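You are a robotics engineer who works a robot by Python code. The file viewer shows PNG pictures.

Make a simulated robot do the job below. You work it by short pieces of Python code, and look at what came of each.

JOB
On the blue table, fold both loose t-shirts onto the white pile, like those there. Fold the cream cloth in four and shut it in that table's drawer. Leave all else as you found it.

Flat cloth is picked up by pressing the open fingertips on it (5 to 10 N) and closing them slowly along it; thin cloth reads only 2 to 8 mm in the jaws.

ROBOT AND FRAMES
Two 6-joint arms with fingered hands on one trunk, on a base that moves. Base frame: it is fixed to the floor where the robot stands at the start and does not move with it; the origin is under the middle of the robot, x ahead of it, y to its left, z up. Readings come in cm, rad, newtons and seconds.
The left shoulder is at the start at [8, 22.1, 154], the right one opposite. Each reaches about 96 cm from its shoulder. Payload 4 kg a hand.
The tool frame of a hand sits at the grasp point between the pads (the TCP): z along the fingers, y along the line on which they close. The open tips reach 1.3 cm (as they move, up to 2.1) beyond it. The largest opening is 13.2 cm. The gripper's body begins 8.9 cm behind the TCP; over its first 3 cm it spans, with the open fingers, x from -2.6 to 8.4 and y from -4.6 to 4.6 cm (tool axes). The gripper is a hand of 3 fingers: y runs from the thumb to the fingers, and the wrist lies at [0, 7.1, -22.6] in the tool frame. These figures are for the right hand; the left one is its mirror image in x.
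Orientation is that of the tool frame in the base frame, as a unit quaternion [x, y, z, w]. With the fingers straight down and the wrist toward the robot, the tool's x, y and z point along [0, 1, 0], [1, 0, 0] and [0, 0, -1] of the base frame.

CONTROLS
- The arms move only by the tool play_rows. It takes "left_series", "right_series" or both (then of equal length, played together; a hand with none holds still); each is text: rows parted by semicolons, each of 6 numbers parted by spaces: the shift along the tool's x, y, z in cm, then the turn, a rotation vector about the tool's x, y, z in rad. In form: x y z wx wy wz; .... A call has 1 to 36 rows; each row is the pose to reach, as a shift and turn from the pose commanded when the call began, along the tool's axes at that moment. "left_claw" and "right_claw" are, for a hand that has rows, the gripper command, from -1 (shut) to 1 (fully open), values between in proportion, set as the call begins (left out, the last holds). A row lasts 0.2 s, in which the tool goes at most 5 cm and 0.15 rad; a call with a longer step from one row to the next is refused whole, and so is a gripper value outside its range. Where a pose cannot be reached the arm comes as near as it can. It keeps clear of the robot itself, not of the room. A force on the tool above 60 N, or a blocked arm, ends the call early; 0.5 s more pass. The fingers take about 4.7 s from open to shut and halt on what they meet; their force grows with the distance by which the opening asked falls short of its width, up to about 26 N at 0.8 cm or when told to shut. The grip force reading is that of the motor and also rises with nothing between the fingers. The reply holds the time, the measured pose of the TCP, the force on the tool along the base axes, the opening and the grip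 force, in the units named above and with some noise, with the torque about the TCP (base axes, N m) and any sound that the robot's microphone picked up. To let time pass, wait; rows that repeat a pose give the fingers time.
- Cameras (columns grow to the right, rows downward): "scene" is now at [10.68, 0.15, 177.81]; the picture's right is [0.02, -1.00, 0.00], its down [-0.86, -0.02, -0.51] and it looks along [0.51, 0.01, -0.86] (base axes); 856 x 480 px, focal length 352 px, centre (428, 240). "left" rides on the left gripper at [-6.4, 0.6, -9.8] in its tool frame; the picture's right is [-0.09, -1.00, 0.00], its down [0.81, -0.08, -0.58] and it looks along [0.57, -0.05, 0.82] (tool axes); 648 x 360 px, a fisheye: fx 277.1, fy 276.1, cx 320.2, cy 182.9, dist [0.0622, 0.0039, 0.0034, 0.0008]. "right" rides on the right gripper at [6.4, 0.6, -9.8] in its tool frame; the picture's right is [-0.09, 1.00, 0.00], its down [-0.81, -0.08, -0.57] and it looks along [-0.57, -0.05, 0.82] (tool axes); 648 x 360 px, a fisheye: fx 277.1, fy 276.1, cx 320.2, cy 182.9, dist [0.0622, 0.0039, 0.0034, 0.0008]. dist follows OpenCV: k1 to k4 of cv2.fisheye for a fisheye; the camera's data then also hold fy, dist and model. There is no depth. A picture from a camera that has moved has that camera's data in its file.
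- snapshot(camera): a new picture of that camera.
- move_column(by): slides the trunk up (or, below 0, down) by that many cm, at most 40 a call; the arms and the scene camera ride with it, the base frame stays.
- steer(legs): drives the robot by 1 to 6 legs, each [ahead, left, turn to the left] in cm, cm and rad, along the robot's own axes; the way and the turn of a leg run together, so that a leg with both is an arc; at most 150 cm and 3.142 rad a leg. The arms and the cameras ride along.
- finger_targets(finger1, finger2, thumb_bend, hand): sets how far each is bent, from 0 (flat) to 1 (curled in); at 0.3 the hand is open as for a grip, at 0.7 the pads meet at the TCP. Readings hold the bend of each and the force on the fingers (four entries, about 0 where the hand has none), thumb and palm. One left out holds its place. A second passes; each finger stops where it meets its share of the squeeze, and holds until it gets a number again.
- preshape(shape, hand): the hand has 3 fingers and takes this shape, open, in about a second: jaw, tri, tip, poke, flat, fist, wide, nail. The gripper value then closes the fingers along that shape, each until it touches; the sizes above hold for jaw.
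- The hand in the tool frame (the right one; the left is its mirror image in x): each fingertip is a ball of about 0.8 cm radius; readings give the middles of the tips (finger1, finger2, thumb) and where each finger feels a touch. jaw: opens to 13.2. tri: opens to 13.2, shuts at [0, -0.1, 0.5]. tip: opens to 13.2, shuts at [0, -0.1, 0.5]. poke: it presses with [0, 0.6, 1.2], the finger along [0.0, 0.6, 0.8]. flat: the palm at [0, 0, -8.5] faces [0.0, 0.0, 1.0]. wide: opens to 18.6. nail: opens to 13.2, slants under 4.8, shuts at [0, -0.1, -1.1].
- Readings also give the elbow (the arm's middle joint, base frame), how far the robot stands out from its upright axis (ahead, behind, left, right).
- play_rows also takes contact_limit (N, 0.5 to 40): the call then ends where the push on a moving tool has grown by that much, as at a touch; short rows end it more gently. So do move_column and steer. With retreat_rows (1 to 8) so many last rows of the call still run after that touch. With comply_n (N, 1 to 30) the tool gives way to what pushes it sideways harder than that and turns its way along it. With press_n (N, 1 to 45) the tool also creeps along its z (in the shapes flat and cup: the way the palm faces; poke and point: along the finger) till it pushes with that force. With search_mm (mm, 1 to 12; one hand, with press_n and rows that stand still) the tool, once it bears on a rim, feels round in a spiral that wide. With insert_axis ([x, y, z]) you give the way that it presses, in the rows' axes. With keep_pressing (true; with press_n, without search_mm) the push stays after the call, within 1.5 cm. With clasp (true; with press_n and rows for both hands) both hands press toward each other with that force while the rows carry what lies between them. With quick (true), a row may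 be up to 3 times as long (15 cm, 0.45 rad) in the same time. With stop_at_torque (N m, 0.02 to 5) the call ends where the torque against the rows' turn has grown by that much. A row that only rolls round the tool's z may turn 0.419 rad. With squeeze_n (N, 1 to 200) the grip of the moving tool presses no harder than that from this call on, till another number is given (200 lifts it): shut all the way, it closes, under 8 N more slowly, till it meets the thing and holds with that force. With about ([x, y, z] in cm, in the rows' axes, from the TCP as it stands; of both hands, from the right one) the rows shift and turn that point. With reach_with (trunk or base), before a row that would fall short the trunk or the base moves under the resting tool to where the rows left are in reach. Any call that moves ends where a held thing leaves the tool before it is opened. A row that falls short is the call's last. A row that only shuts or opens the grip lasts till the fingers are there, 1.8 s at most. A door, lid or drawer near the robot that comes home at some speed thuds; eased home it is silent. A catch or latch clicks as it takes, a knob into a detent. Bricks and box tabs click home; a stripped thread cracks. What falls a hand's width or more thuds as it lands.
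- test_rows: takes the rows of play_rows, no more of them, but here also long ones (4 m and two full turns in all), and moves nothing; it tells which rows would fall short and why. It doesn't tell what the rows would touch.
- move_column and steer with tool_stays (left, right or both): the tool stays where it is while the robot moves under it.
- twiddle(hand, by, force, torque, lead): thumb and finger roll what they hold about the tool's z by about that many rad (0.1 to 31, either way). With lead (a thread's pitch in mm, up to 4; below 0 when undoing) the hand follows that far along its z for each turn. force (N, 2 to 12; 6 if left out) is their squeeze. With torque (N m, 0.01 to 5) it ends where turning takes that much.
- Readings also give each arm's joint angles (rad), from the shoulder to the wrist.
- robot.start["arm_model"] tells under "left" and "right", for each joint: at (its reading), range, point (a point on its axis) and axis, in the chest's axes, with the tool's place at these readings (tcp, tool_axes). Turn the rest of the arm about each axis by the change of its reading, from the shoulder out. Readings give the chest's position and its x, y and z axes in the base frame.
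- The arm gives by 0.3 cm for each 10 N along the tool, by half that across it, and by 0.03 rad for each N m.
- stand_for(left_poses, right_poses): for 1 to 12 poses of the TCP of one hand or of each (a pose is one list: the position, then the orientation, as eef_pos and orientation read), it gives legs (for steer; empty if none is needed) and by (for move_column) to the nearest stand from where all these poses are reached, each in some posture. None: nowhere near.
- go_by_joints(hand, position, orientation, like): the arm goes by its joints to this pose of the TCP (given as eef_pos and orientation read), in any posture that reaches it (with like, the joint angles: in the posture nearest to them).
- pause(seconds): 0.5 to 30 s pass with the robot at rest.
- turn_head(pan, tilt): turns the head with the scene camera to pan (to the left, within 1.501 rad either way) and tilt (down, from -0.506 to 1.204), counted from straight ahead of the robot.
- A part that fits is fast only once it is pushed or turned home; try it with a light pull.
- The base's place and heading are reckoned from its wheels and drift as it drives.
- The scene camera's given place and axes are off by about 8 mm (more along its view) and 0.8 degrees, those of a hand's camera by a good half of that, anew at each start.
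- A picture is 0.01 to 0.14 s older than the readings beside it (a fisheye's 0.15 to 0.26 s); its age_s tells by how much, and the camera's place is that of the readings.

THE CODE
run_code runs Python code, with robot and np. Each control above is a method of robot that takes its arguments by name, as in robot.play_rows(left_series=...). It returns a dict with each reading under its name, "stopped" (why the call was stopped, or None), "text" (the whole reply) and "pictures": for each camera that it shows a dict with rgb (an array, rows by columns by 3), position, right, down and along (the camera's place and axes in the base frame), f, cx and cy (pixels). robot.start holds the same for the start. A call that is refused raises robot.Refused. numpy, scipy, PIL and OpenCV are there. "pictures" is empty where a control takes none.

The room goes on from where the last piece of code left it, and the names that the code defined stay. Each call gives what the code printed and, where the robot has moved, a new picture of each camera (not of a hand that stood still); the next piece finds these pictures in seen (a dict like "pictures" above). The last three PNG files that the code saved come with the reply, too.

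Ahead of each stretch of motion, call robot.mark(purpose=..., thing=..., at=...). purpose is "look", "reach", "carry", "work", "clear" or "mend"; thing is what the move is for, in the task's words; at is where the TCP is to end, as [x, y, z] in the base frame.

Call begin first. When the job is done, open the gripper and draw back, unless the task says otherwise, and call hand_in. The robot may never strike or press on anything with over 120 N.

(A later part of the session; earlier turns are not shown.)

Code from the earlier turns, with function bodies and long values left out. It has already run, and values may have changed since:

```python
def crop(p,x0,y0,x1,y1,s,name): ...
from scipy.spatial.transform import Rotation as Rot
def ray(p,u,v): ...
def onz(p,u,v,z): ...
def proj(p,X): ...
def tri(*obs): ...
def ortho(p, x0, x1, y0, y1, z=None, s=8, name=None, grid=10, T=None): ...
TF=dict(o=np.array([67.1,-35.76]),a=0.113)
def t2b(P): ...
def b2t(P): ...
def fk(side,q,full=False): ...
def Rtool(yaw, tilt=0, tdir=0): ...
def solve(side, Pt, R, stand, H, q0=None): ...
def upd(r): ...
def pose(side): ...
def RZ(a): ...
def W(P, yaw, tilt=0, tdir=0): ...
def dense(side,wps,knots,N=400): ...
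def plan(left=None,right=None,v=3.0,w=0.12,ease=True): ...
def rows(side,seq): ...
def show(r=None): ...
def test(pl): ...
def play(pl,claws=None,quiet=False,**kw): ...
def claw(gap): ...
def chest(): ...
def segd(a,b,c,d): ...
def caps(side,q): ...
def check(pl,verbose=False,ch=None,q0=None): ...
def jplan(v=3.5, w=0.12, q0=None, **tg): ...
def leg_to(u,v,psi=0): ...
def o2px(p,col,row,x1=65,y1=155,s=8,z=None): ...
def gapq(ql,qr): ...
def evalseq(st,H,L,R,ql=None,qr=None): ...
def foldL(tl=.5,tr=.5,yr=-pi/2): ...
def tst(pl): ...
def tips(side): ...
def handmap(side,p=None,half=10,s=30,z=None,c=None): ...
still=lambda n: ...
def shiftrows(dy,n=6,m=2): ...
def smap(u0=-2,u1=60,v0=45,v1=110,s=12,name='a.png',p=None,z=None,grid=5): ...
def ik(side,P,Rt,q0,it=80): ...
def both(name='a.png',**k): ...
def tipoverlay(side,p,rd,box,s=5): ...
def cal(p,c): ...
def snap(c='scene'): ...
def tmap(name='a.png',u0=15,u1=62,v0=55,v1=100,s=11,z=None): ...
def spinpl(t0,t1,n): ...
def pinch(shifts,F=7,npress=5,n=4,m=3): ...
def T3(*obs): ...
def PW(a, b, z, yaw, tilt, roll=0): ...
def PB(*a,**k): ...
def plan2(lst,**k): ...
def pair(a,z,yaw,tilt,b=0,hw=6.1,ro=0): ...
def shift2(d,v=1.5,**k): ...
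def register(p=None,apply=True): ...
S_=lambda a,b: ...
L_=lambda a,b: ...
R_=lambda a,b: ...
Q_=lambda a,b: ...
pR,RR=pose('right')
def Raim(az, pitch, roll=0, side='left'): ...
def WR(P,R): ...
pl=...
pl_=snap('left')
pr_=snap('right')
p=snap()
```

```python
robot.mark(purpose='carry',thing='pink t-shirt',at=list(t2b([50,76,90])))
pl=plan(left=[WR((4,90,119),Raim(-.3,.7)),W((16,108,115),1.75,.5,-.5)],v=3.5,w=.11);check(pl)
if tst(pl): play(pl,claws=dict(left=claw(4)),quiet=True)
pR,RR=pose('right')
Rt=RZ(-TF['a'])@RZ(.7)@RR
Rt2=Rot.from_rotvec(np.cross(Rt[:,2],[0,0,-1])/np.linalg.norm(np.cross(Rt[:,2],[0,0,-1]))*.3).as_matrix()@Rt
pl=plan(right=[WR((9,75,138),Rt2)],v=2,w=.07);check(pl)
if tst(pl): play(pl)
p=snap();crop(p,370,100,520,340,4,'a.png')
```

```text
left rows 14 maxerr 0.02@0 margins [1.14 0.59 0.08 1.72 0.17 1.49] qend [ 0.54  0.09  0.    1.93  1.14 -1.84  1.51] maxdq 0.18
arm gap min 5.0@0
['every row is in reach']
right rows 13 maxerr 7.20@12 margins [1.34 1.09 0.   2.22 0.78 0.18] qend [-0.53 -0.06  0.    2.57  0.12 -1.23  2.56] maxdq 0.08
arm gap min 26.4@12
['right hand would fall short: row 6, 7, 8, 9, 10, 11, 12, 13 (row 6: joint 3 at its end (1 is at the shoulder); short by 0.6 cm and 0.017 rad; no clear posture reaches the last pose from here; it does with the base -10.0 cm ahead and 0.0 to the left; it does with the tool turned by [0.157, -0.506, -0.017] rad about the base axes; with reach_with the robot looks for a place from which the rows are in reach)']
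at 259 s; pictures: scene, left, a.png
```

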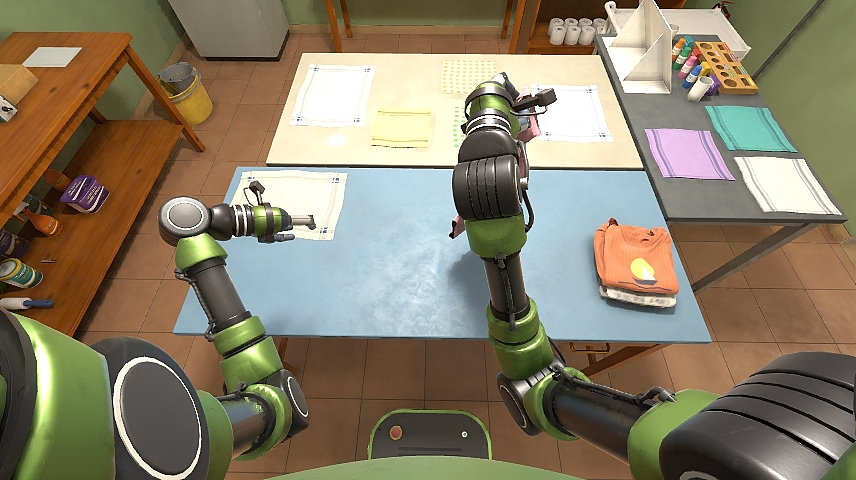

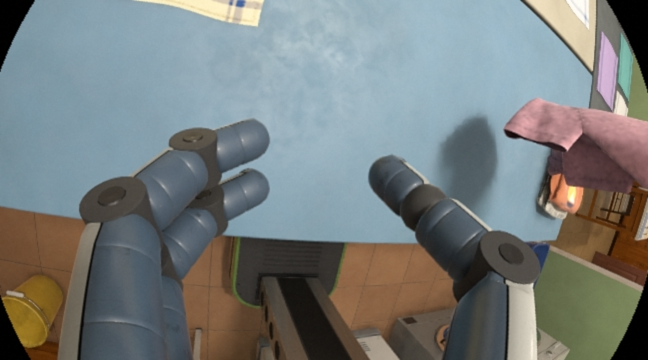

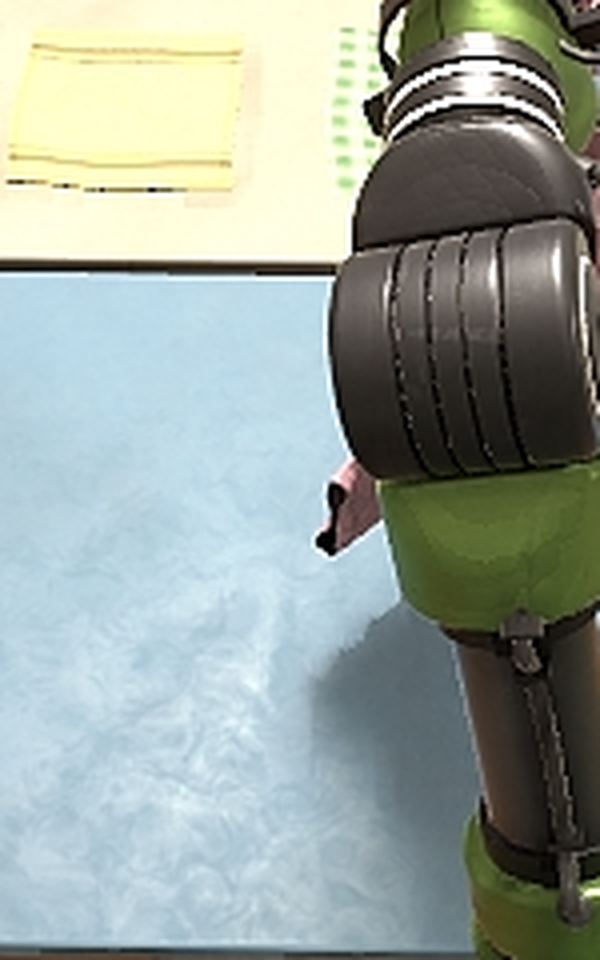

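```python
r=upd(robot.steer(legs=[[-12,0,0]]))
pl=plan(right=[WR((8.5,74,136),Rt2)],v=2,w=.07);check(pl)
if tst(pl): play(pl)
p=snap();crop(p,370,80,520,320,4,'a.png')
```

```text
right rows 13 maxerr 0.01@12 margins [1.38 1.27 0.13 2.23 0.88 0.18] qend [-0.32  0.12  0.    2.41  0.36 -1.13  2.41] maxdq 0.09
arm gap min 27.8@0
['every row is in reach']
t 265.9 stopped: None
  left T [  4.27 108.07 114.99] yaw 1.68 z [ 0.42 -0.23 -0.88] F [-0.6, -0.9, 0.7] gap 4.0 gf 0.0 ff [0.0, 0.0, 0.1, 0.0, 0.1, 0.1]
  right T [  8.18  73.91 136.13] yaw -2.01 z [ 0.74  0.15 -0.66] F [-1.1, -3.4, -2.4] gap 0.0 gf 26.0 ff [0.1, 0.0, 0.0, 0.0, 0.0, 0.0]
  | right joints allow a turn about the tool's z of: [0.349, -1.222] | stops so far: 1
at 266 s; pictures: scene, right, left, a.png
```

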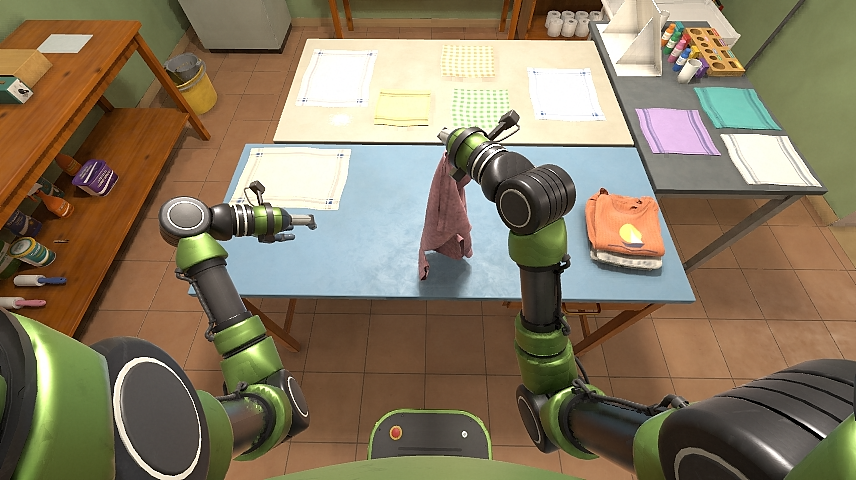

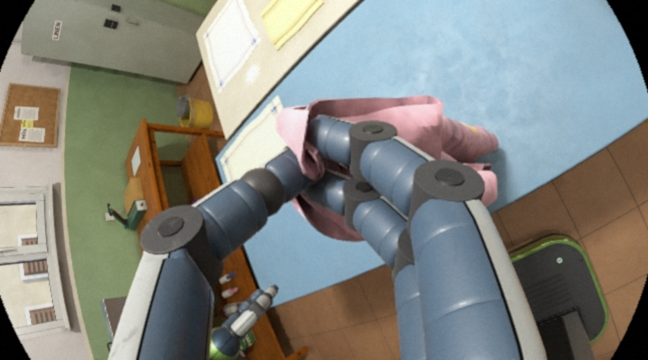

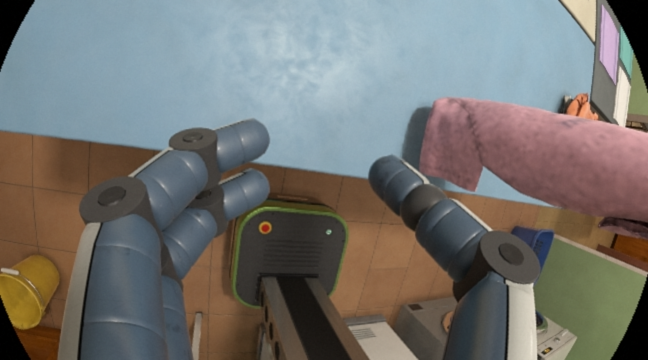

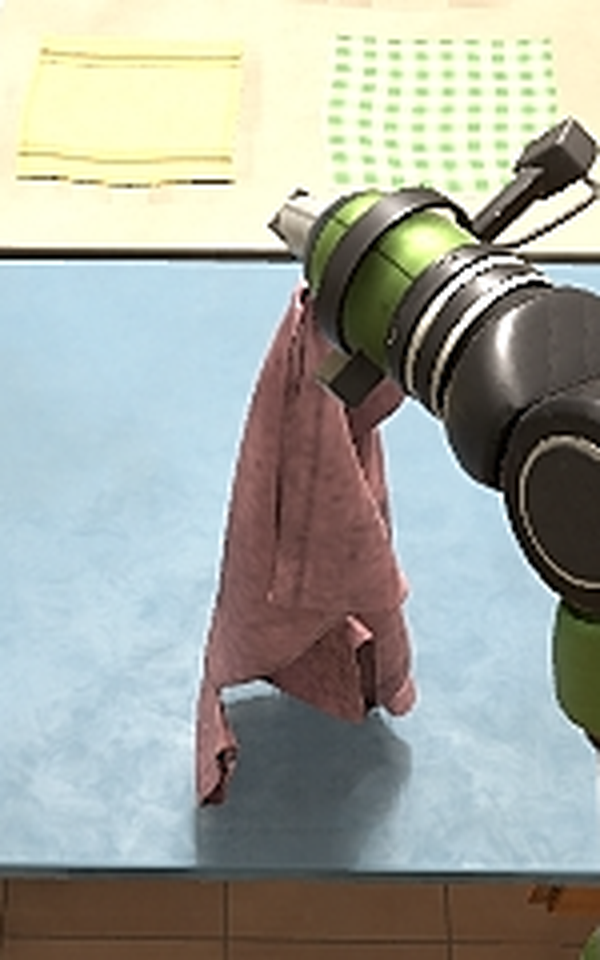

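```python
p=snap();pl_=snap('left');pr_=snap('right')
crop(p,405,140,495,290,7,'a.png');crop(pl_,400,80,648,270,4,'b.png')
for z in (104,108,112,116,120):
    X=onz(p,437.5,230.5,z);print('  ',z,b2t(X),round(np.linalg.norm(X-pose('right')[0]),1),proj(pr_,X)[0],proj(pl_,X)[0])
```

```text
104 [ 11.07  76.15 104.  ] 32.3 [433.41 166.27] [519.06 141.57]
   108 [  8.56  76.25 108.  ] 28.2 [434.5  181.54] [540.83 164.56]
   112 [  6.06  76.34 112.  ] 24.3 [435.61 200.53] [564.47 191.39]
   116 [  3.56  76.43 116.  ] 20.8 [436.61 224.6 ] [589.63 222.35]
   120 [  1.05  76.52 120.  ] 17.8 [437.23 255.66] [615.74 257.46]
at 269 s; pictures: a.png, b.png
```

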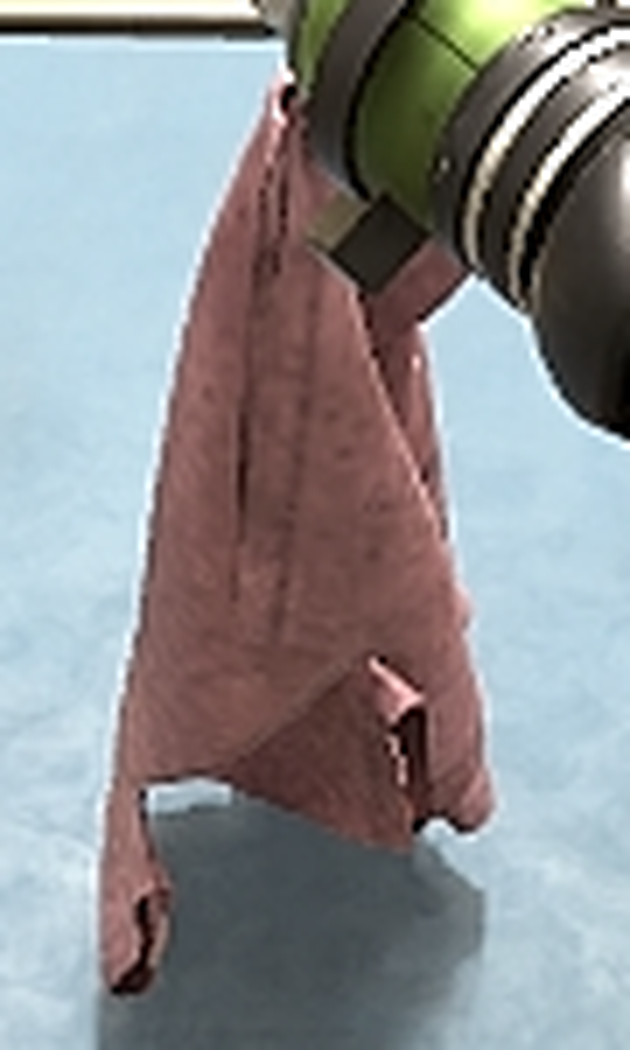

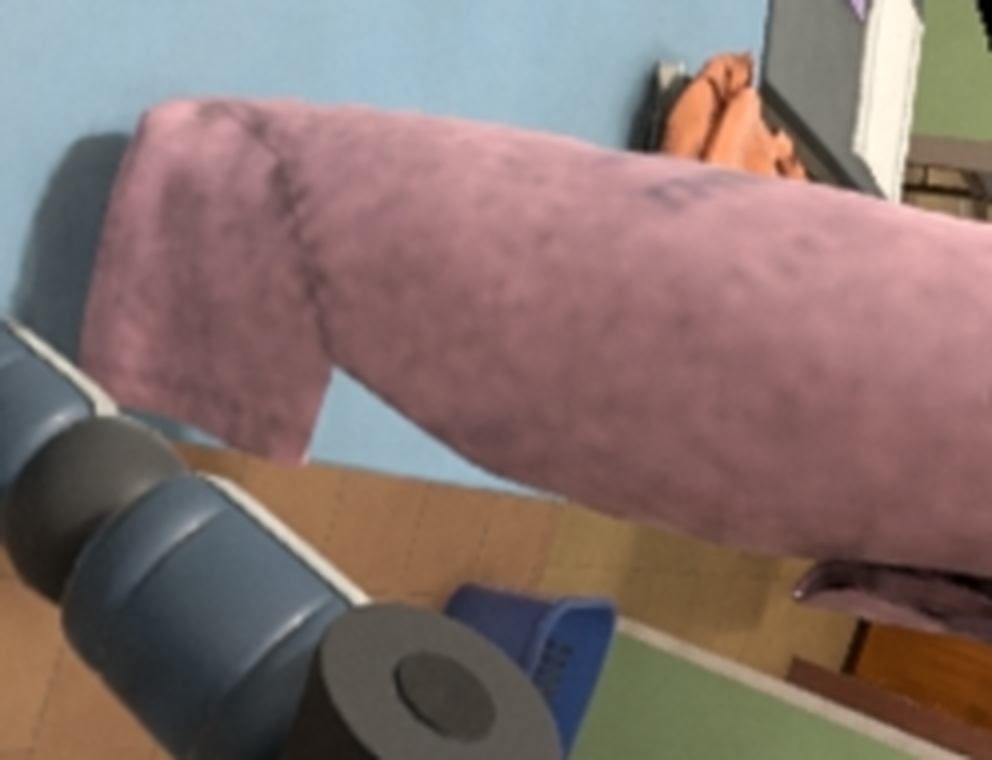

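```python
robot.mark(purpose='reach',thing='pink t-shirt',at=list(t2b([3.3,74.7,119.3])))
pl=plan(left=[WR((0,86,120.5),Raim(-1.2,.3))],v=3,w=.11);check(pl)
if tst(pl): play(pl,claws=dict(left=claw(3.8)))
p=snap();pl_=snap('left');crop(pl_,200,0,480,260,4,'b.png');crop(p,385,140,495,290,6,'a.png')
print(proj(pl_,t2b([[3.2,76.5,117]])))
```

```text
left rows 16 maxerr 5.48@15 margins [1.33 1.16 0.61 1.36 0.   1.53] qend [ 0.24  0.06  0.    1.81  1.5  -2.01  0.4 ] maxdq 0.08
arm gap min 13.7@15
['left hand would fall short: row 9, 10, 11, 12, 13, 14, 15, 16 (row 9: joint 5 at its end (1 is at the shoulder); short by 0.7 cm and 0.052 rad; the last pose is in reach with the trunk moved by -30.0 cm; with reach_with the robot looks for a place from which the rows are in reach)']
[[596.77 228.35]]
at 269 s; pictures: scene, b.png, a.png
```

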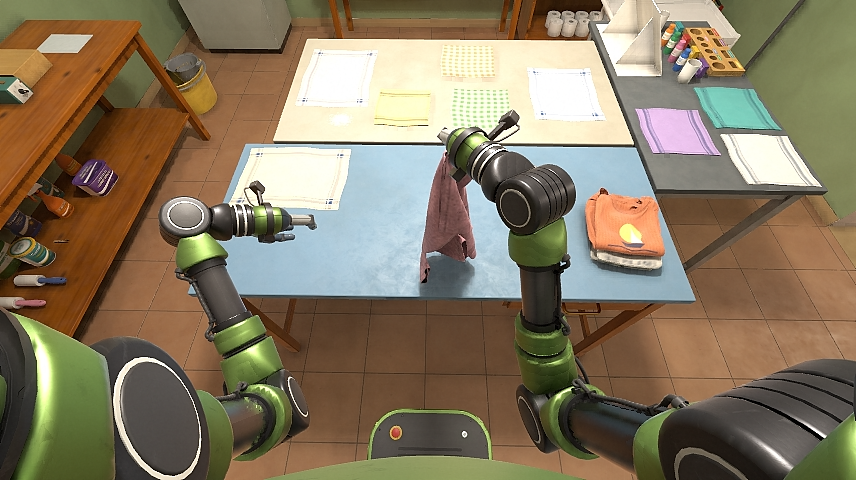

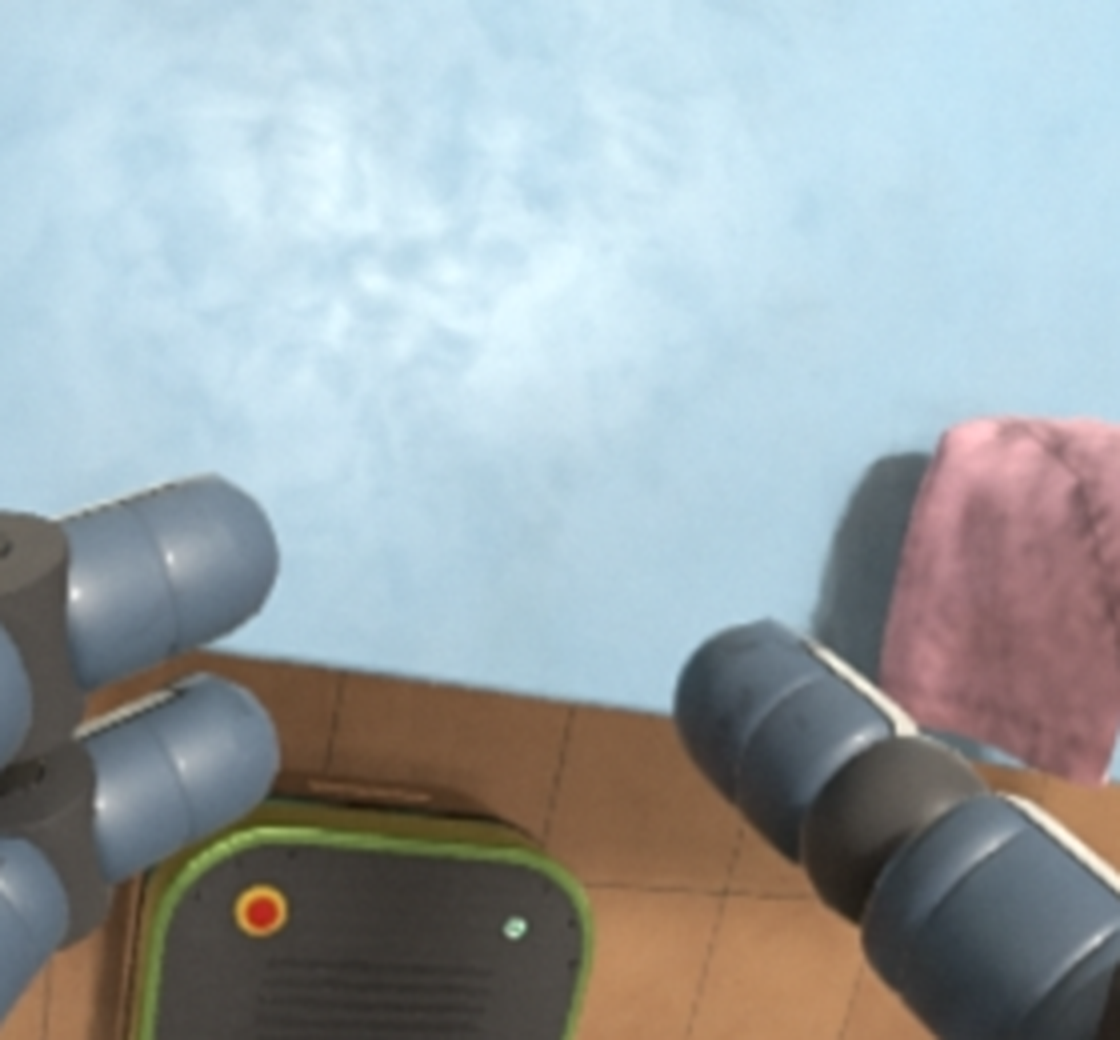

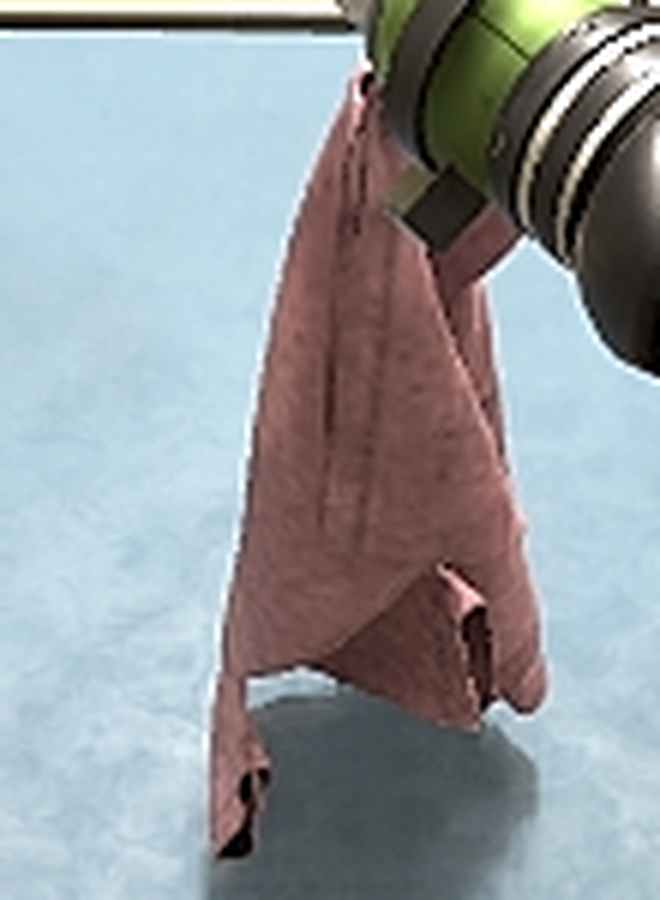

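```python
for az,pt in ((-1.0,.3),(-.9,.3),(-.8,.3),(-.9,.6)):
    R=Raim(az,pt);G=np.array([3.3,74.7,119.3])
    pl=plan(left=[WR(G-R[:,2]*10+[-1,0,0],R),WR(G,R)],v=3,w=.11);print(az,pt);check(pl)
```

```text
-1.0 0.3
left rows 18 maxerr 0.02@0 margins [1.33 1.   0.4  1.4  0.08 1.51] qend [-0.08  0.    0.    1.84  1.37 -1.69  0.45] maxdq 0.10
arm gap min 8.5@17
-0.9 0.3
left rows 18 maxerr 0.02@0 margins [1.34 0.93 0.34 1.45 0.15 1.51] qend [-0.1  -0.05  0.    1.9   1.33 -1.58  0.48] maxdq 0.10
arm gap min 8.7@17
-0.8 0.3
left rows 17 maxerr 0.02@0 margins [1.34 0.85 0.28 1.5  0.16 1.51] qend [-0.14 -0.1   0.    1.95  1.3  -1.45  0.51] maxdq 0.11
arm gap min 8.8@16
-0.9 0.6
left rows 17 maxerr 0.02@0 margins [1.34 1.08 0.26 1.57 0.08 1.49] qend [-0.16  0.04  0.    1.97  1.15 -1.73  0.84] maxdq 0.09
arm gap min 5.0@16
at 269 s; pictures: none, as the robot has not moved
```

```python
RB=Raim(-1.0,.3);G=np.array([3.3,74.7,119.3])
pl=plan(left=[WR(G-RB[:,2]*9+[-.7,0,-1],RB)],v=3,w=.11)
if tst(pl): play(pl,claws=dict(left=claw(3.8)))
p=snap();pl_=snap('left');crop(pl_,200,0,480,260,4,'b.png');crop(p,385,140,495,290,6,'a.png')
print(proj(pl_,t2b([[3.2,76.5,117]])))
```

```text
['every row is in reach']
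t 272.8 stopped: None
  left T [ -2.05  81.88 120.93] yaw 0.57 z [ 0.52 -0.81 -0.29] F [-1.2, -1.9, 1.5] gap 3.83 gf 0.0 ff [0.0, 0.0, 0.0, 0.0, 0.0, 0.0]
  right T [  8.17  73.85 136.13] yaw -2.01 z [ 0.74  0.15 -0.65] F [-1.7, -3.0, -2.4] gap 0.0 gf 26.6 ff [0.0, 0.0, 0.1, 0.1, 0.0, 0.0]
  | left joints allow a turn about the tool's z of: [3.316, -2.443] | stops so far: 1
[[292.46 127.48]]
at 273 s; pictures: scene, left, b.png, a.png
```

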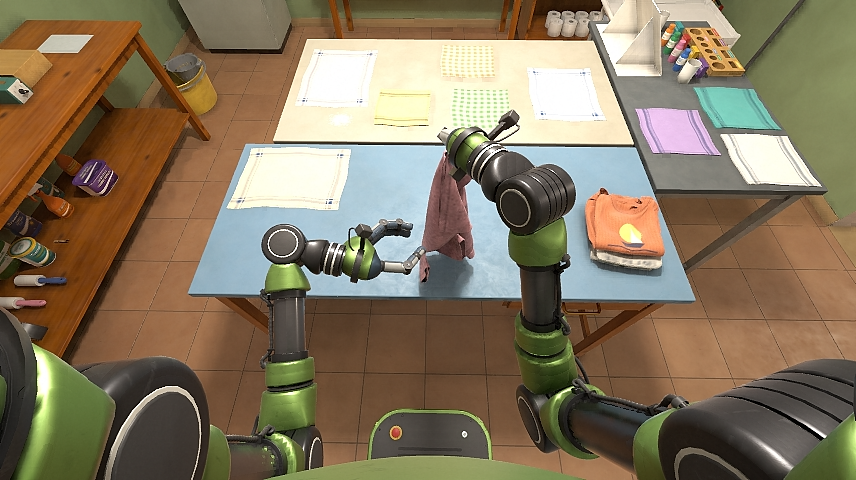

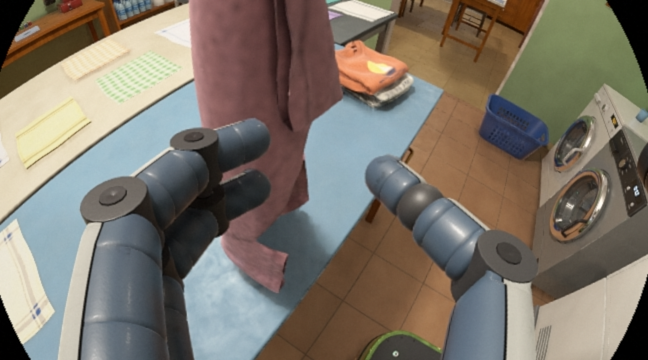

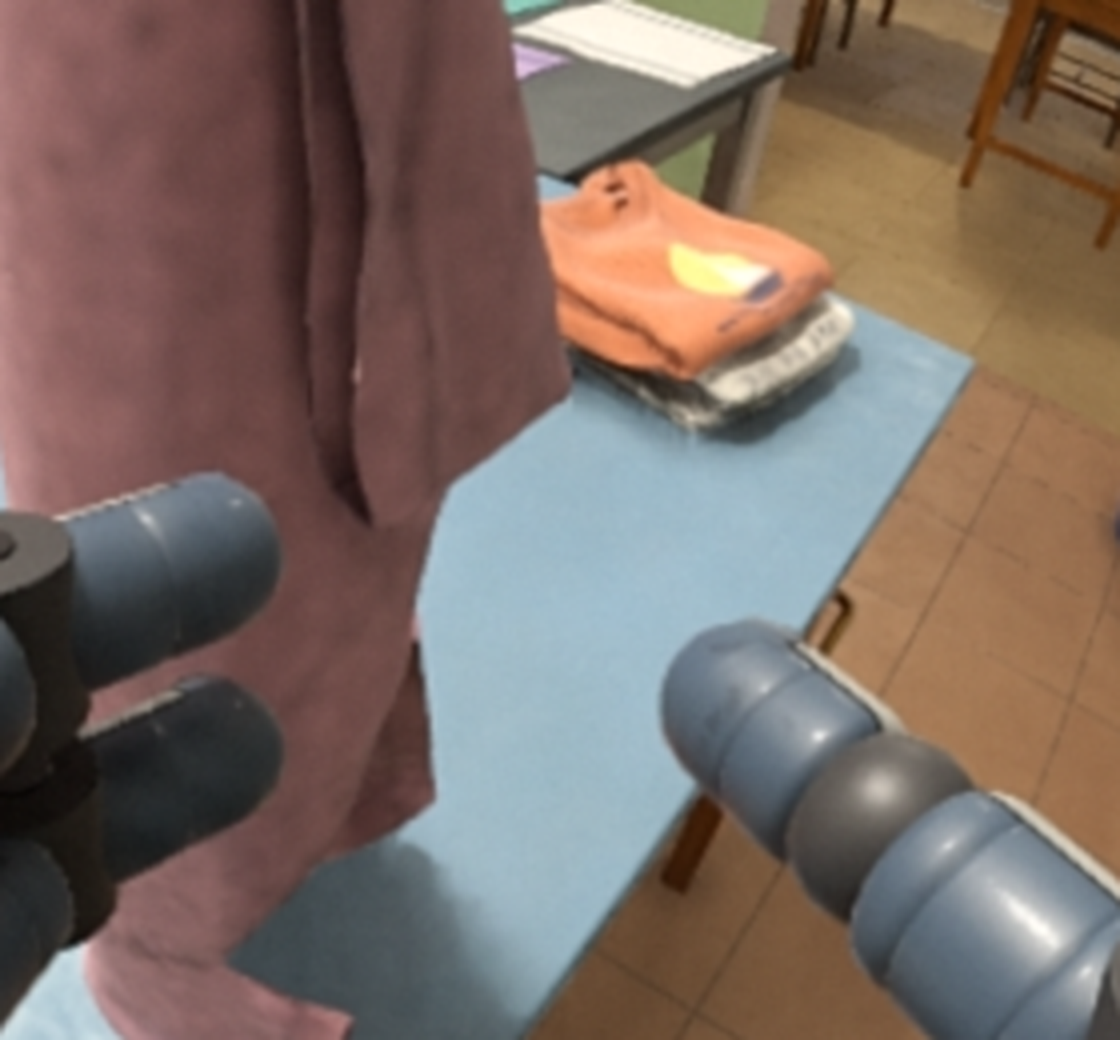

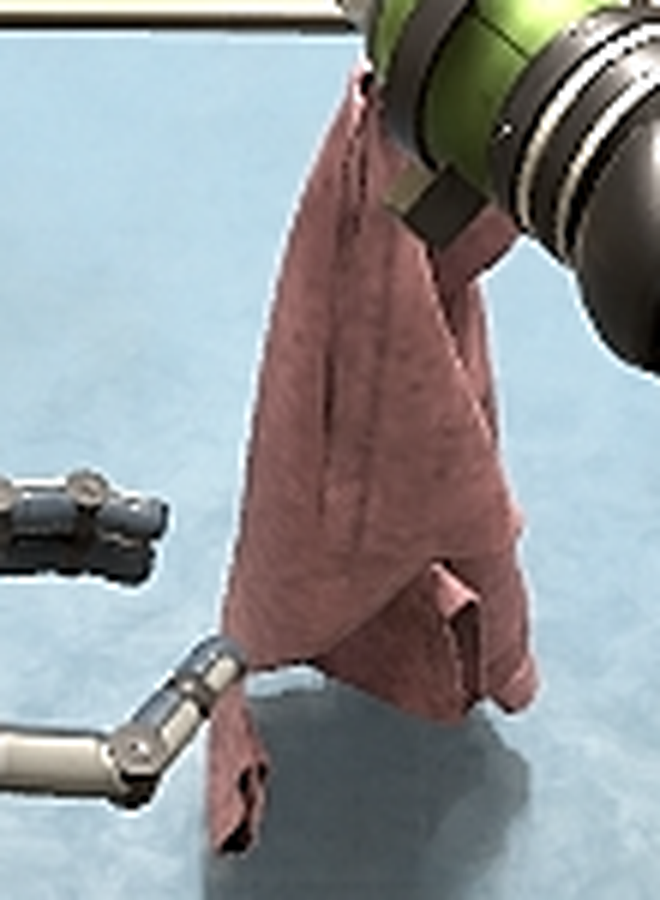

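```python
G=np.array([3.6,74.7,118.8])
play(plan(left=[WR((1.2,79.5,119.6),RB),WR(G,RB)],v=1.3))
crop(snap('left'),200,0,480,260,3,'b.png')
r=upd(robot.play_rows(left_series=still(3),left_claw=-1));show(r)
crop(snap(),385,140,495,290,6,'a.png')
```

```text
t 275.3 stopped: None
  left T [  3.56  74.73 118.8 ] yaw 0.57 z [ 0.51 -0.8  -0.3 ] F [-1.1, -1.6, 1.2] gap 3.83 gf 0.1 ff [0.0, 0.0, 0.0, 0.0, 0.1, 0.1]
  right T [  8.16  73.82 136.13] yaw -2.01 z [ 0.74  0.15 -0.65] F [-1.3, -2.9, -2.0] gap 0.0 gf 25.7 ff [0.1, 0.0, 0.0, 0.0, 0.1, 0.1]
  | left joints allow a turn about the tool's z of: [3.491, -2.443] | stops so far: 1
t 279.7 stopped: None
  left T [  3.61  74.77 118.77] yaw 0.57 z [ 0.52 -0.81 -0.29] F [-1.0, -1.3, 1.3] gap 0.0 gf 26.1 ff [0.0, 0.0, 0.0, 0.0, 0.0, 0.0]
  right T [  8.17  73.83 136.13] yaw -2.01 z [ 0.74  0.15 -0.65] F [-1.2, -2.9, -2.3] gap 0.0 gf 26.2 ff [0.1, 0.0, 0.1, 0.0, 0.0, 0.0]
  | left_mean force: [-1.04, -1.55, 1.27] | right_mean force: [-1.37, -2.95, -2.13] | left joints allow a turn about the tool's z of: [3.491, -2.443] | stops so far: 1
at 280 s; pictures: scene, left, b.png, a.png
```

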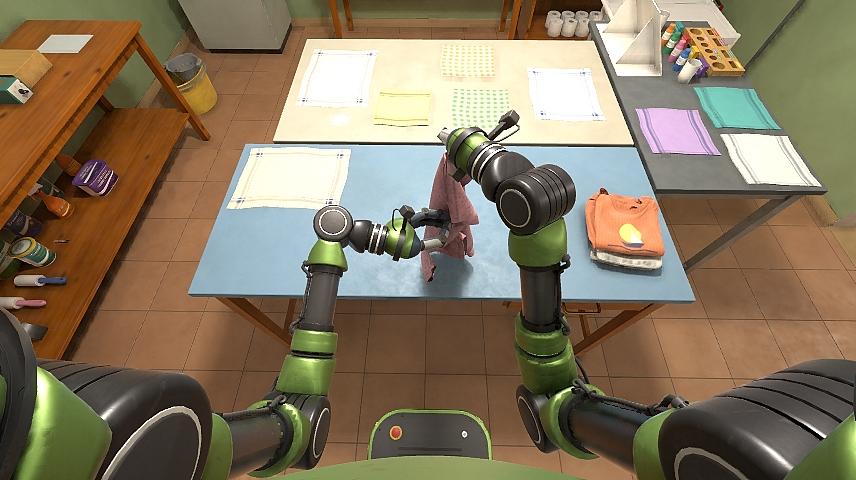

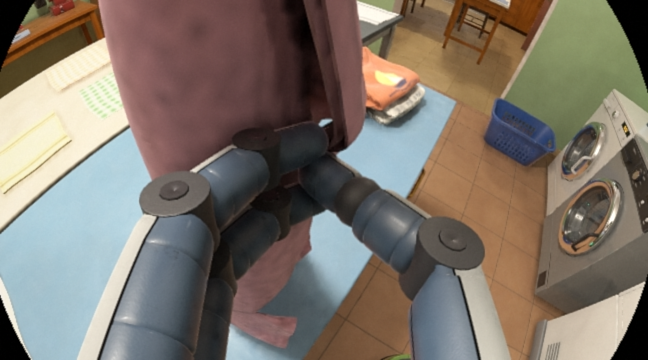

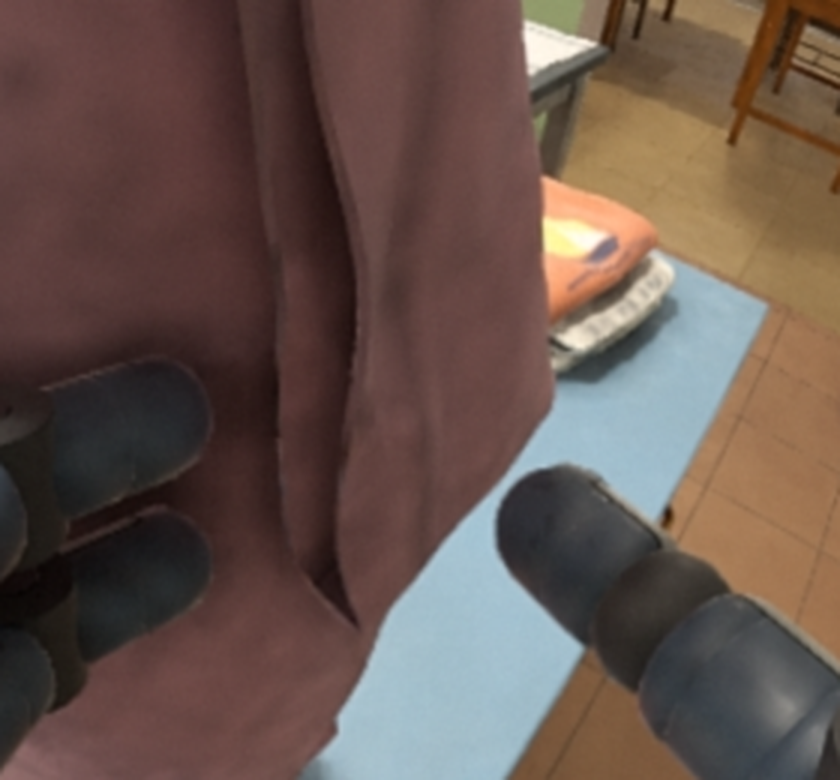

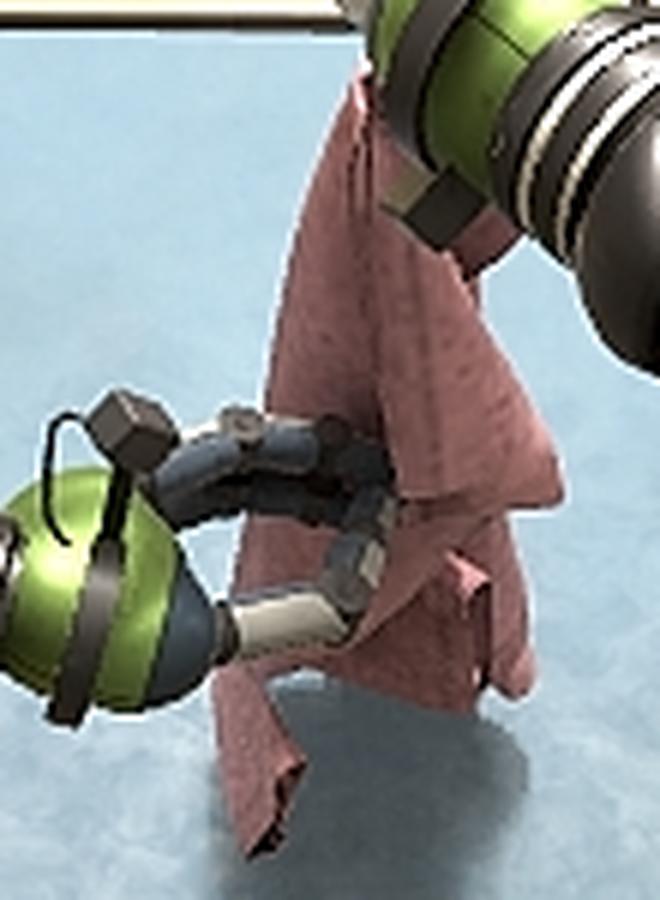

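```python
p=snap();pl_=snap('left');crop(pl_,240,40,420,220,5,'b.png');crop(p,420,190,490,250,12,'a.png')
print(T3((p,451.5,222.5),(pl_,343,151)));print(b2t(tips('left')))
```

```text
(array([  3.18,  73.55, 119.62]), array([0.13, 0.13]))
[[  4.56  74.27 119.8 ]
 [  3.61  74.77 117.5 ]
 [  3.68  74.46 118.7 ]]
at 280 s; pictures: b.png, a.png
```

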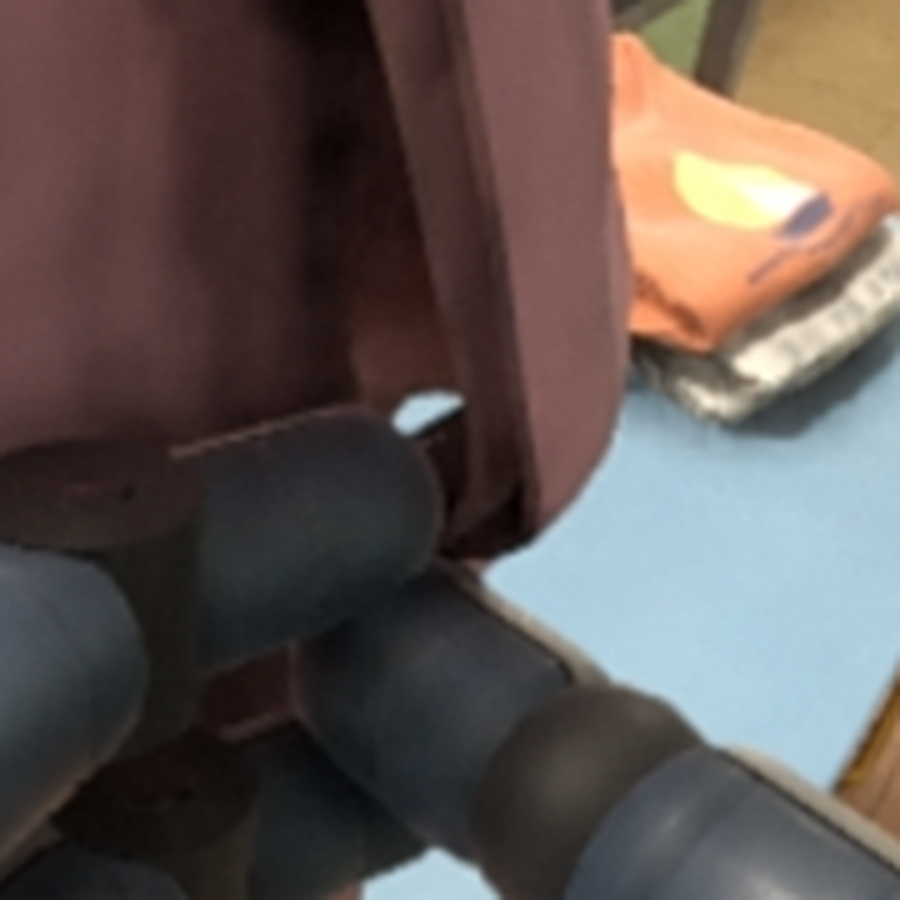

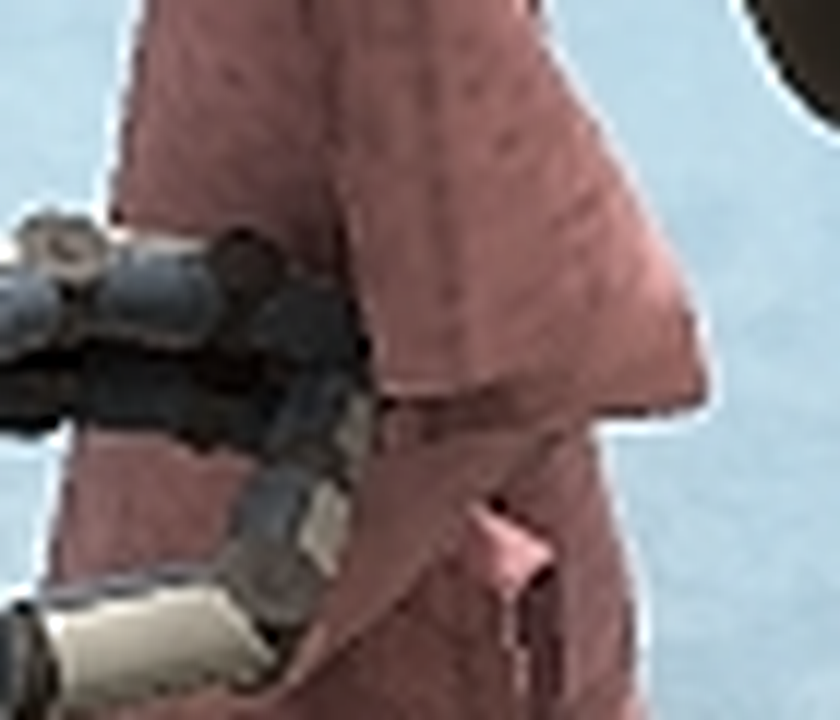

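```python
robot.mark(purpose='mend',thing='pink t-shirt',at=list(t2b([2.8,71.8,120.8])))
RB2=Raim(-1.15,.3)
pl=plan(left=[WR((2.2,74.5,119.8),RB2),WR((2.5,71.6,120.6),RB2)],v=.6,w=.04);check(pl)
play(pl,claws=dict(left=claw(3.4)))
crop(snap('left'),200,0,480,260,3,'b.png');crop(snap(),420,190,490,250,12,'a.png')
```

```text
left rows 11 maxerr 0.02@2 margins [1.73 1.17 0.75 1.46 0.16 2.55] qend [-0.13  0.08  0.    1.78  1.39 -1.79  0.45] maxdq 0.04
arm gap min 6.2@10
t 282.9 stopped: None
  left T [  2.5   71.59 120.6 ] yaw 0.42 z [ 0.39 -0.87 -0.3 ] F [-0.6, -1.6, 1.5] gap 3.61 gf 0.0 ff [0.0, 0.0, 0.0, 0.1, 0.1, 0.0]
  right T [  8.17  73.81 136.13] yaw -2.01 z [ 0.74  0.15 -0.65] F [-1.1, -3.0, -2.0] gap 0.0 gf 25.9 ff [0.1, 0.1, 0.1, 0.0, 0.0, 0.0]
  | left joints allow a turn about the tool's z of: [3.316, -2.269] | stops so far: 1
at 284 s; pictures: scene, left, b.png, a.png
```

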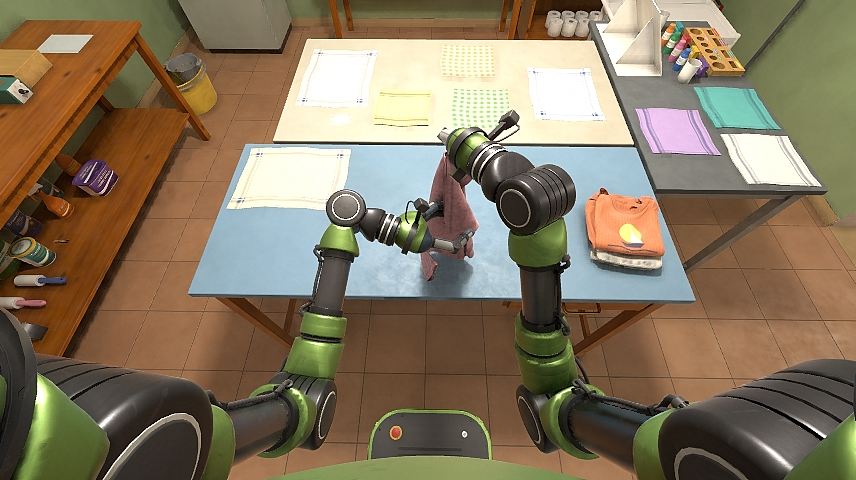

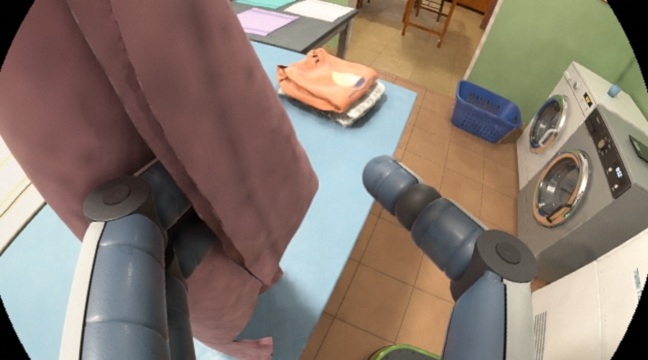

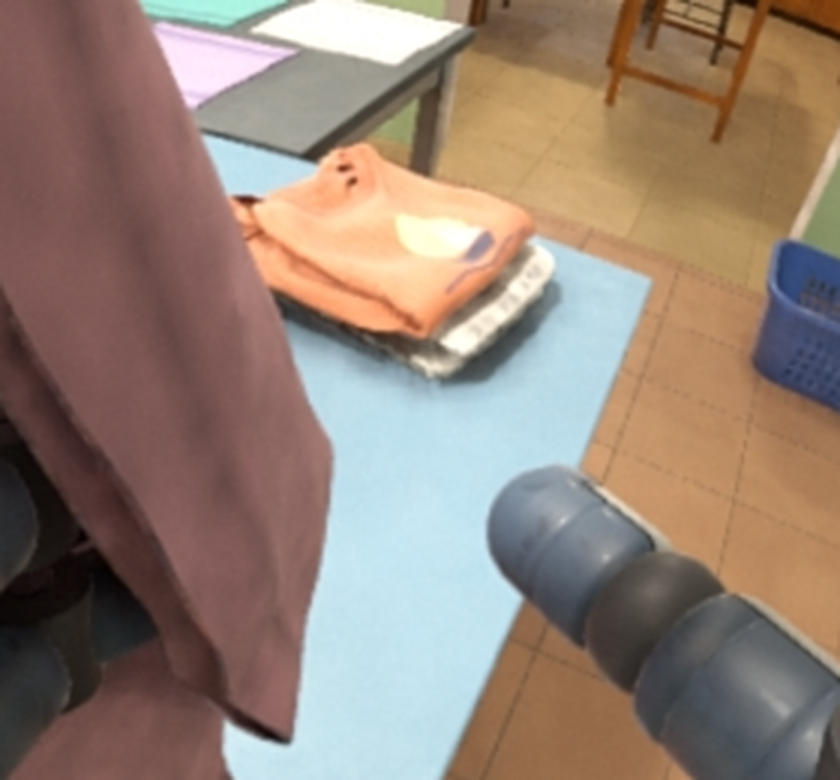

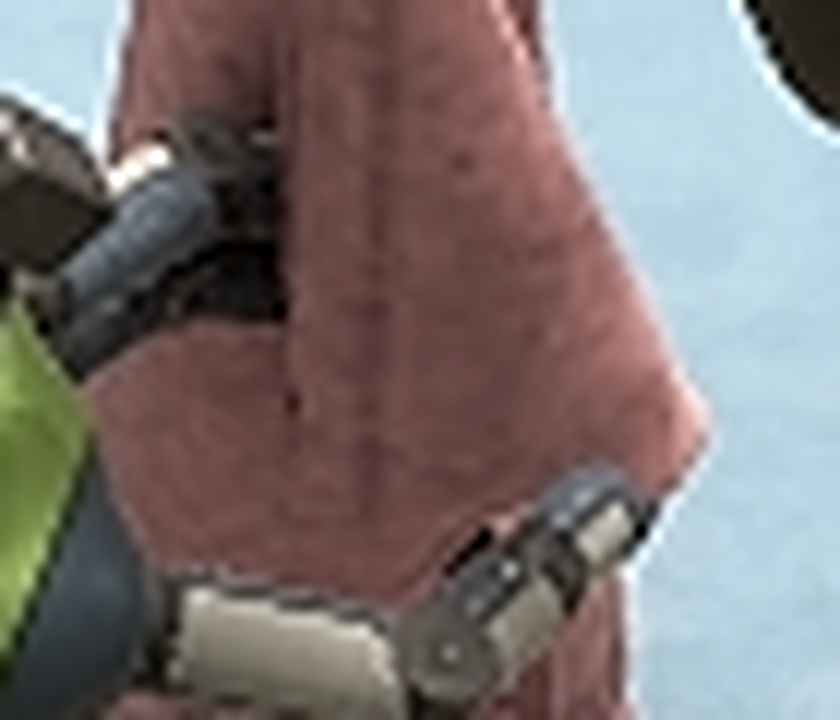

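```python
play(plan(left=[WR((2.6,72.9,119.9),RB2)],v=.7),quiet=True)
r=upd(robot.play_rows(left_series=still(3),left_claw=-1));show(r)
robot.mark(purpose='work',thing='pink t-shirt',at=list(t2b([8,88,136])))
RL=Raim(-.6,.65);print(RZ(-TF['a'])@pose('right')[1])
pl=plan(left=[WR((1,80,123),Raim(-1.0,.35)),WR((4,85,131),Raim(-.8,.5)),WR((8,86.5,136),RL)],right=[WR((8.2,72,136.1),Rt2),WR((8.2,70,136.1),Rt2),WR((8.2,68.5,136.1),RZ(.25)@Rt2)],v=1.8,w=.07);check(pl)
if tst(pl): play(pl)
crop(snap(),340,90,540,330,4,'a.png')
```

```text
t 289.1 stopped: None
  left T [  2.63  72.94 119.92] yaw 0.42 z [ 0.39 -0.87 -0.3 ] F [-1.0, -1.8, 1.6] gap 0.0 gf 26.1 ff [0.0, 0.1, 0.0, 0.0, 0.0, 0.1]
  right T [  8.16  73.82 136.13] yaw -2.01 z [ 0.74  0.15 -0.65] F [-1.5, -3.0, -2.0] gap 0.0 gf 25.8 ff [0.1, 0.1, 0.0, 0.0, 0.0, 0.1]
  | left_mean force: [-1.12, -1.89, 1.5] | right_mean force: [-1.38, -2.91, -2.13] | left joints allow a turn about the tool's z of: [3.316, -2.443] | stops so far: 1
[[ 0.57 -0.35  0.74]
 [-0.65 -0.74  0.15]
 [ 0.5  -0.57 -0.65]]
left rows 16 maxerr 0.01@15 margins [1.74 1.13 0.33 1.46 0.09 1.61] qend [ 0.08  0.31  0.    2.23  1.22 -1.92  1.39] maxdq 0.10
right rows 16 maxerr 0.02@15 margins [1.56 1.25 0.13 1.94 0.68 0.6 ] qend [ 0.    0.14  0.    2.37  0.93 -1.32  2.12] maxdq 0.12
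arm gap min 7.9@0
['every row is in reach']
t 294.0 stopped: None
  left T [  8.    86.49 135.92] yaw 0.97 z [ 0.66 -0.45 -0.6 ] F [-1.1, -1.7, 0.5] gap 0.0 gf 25.8 ff [0.0, 0.0, 0.0, 0.0, 0.1, 0.0]
  right T [  8.23  68.58 136.05] yaw -1.77 z [ 0.68  0.32 -0.66] F [-1.8, -2.7, -2.2] gap 0.0 gf 25.5 ff [0.0, 0.0, 0.1, 0.0, 0.1, 0.0]
  | left joints allow a turn about the tool's z of: [0.0, -1.745] | right joints allow a turn about the tool's z of: [0.698, -0.873] | stops so far: 1
at 295 s; pictures: scene, right, left, a.png
```

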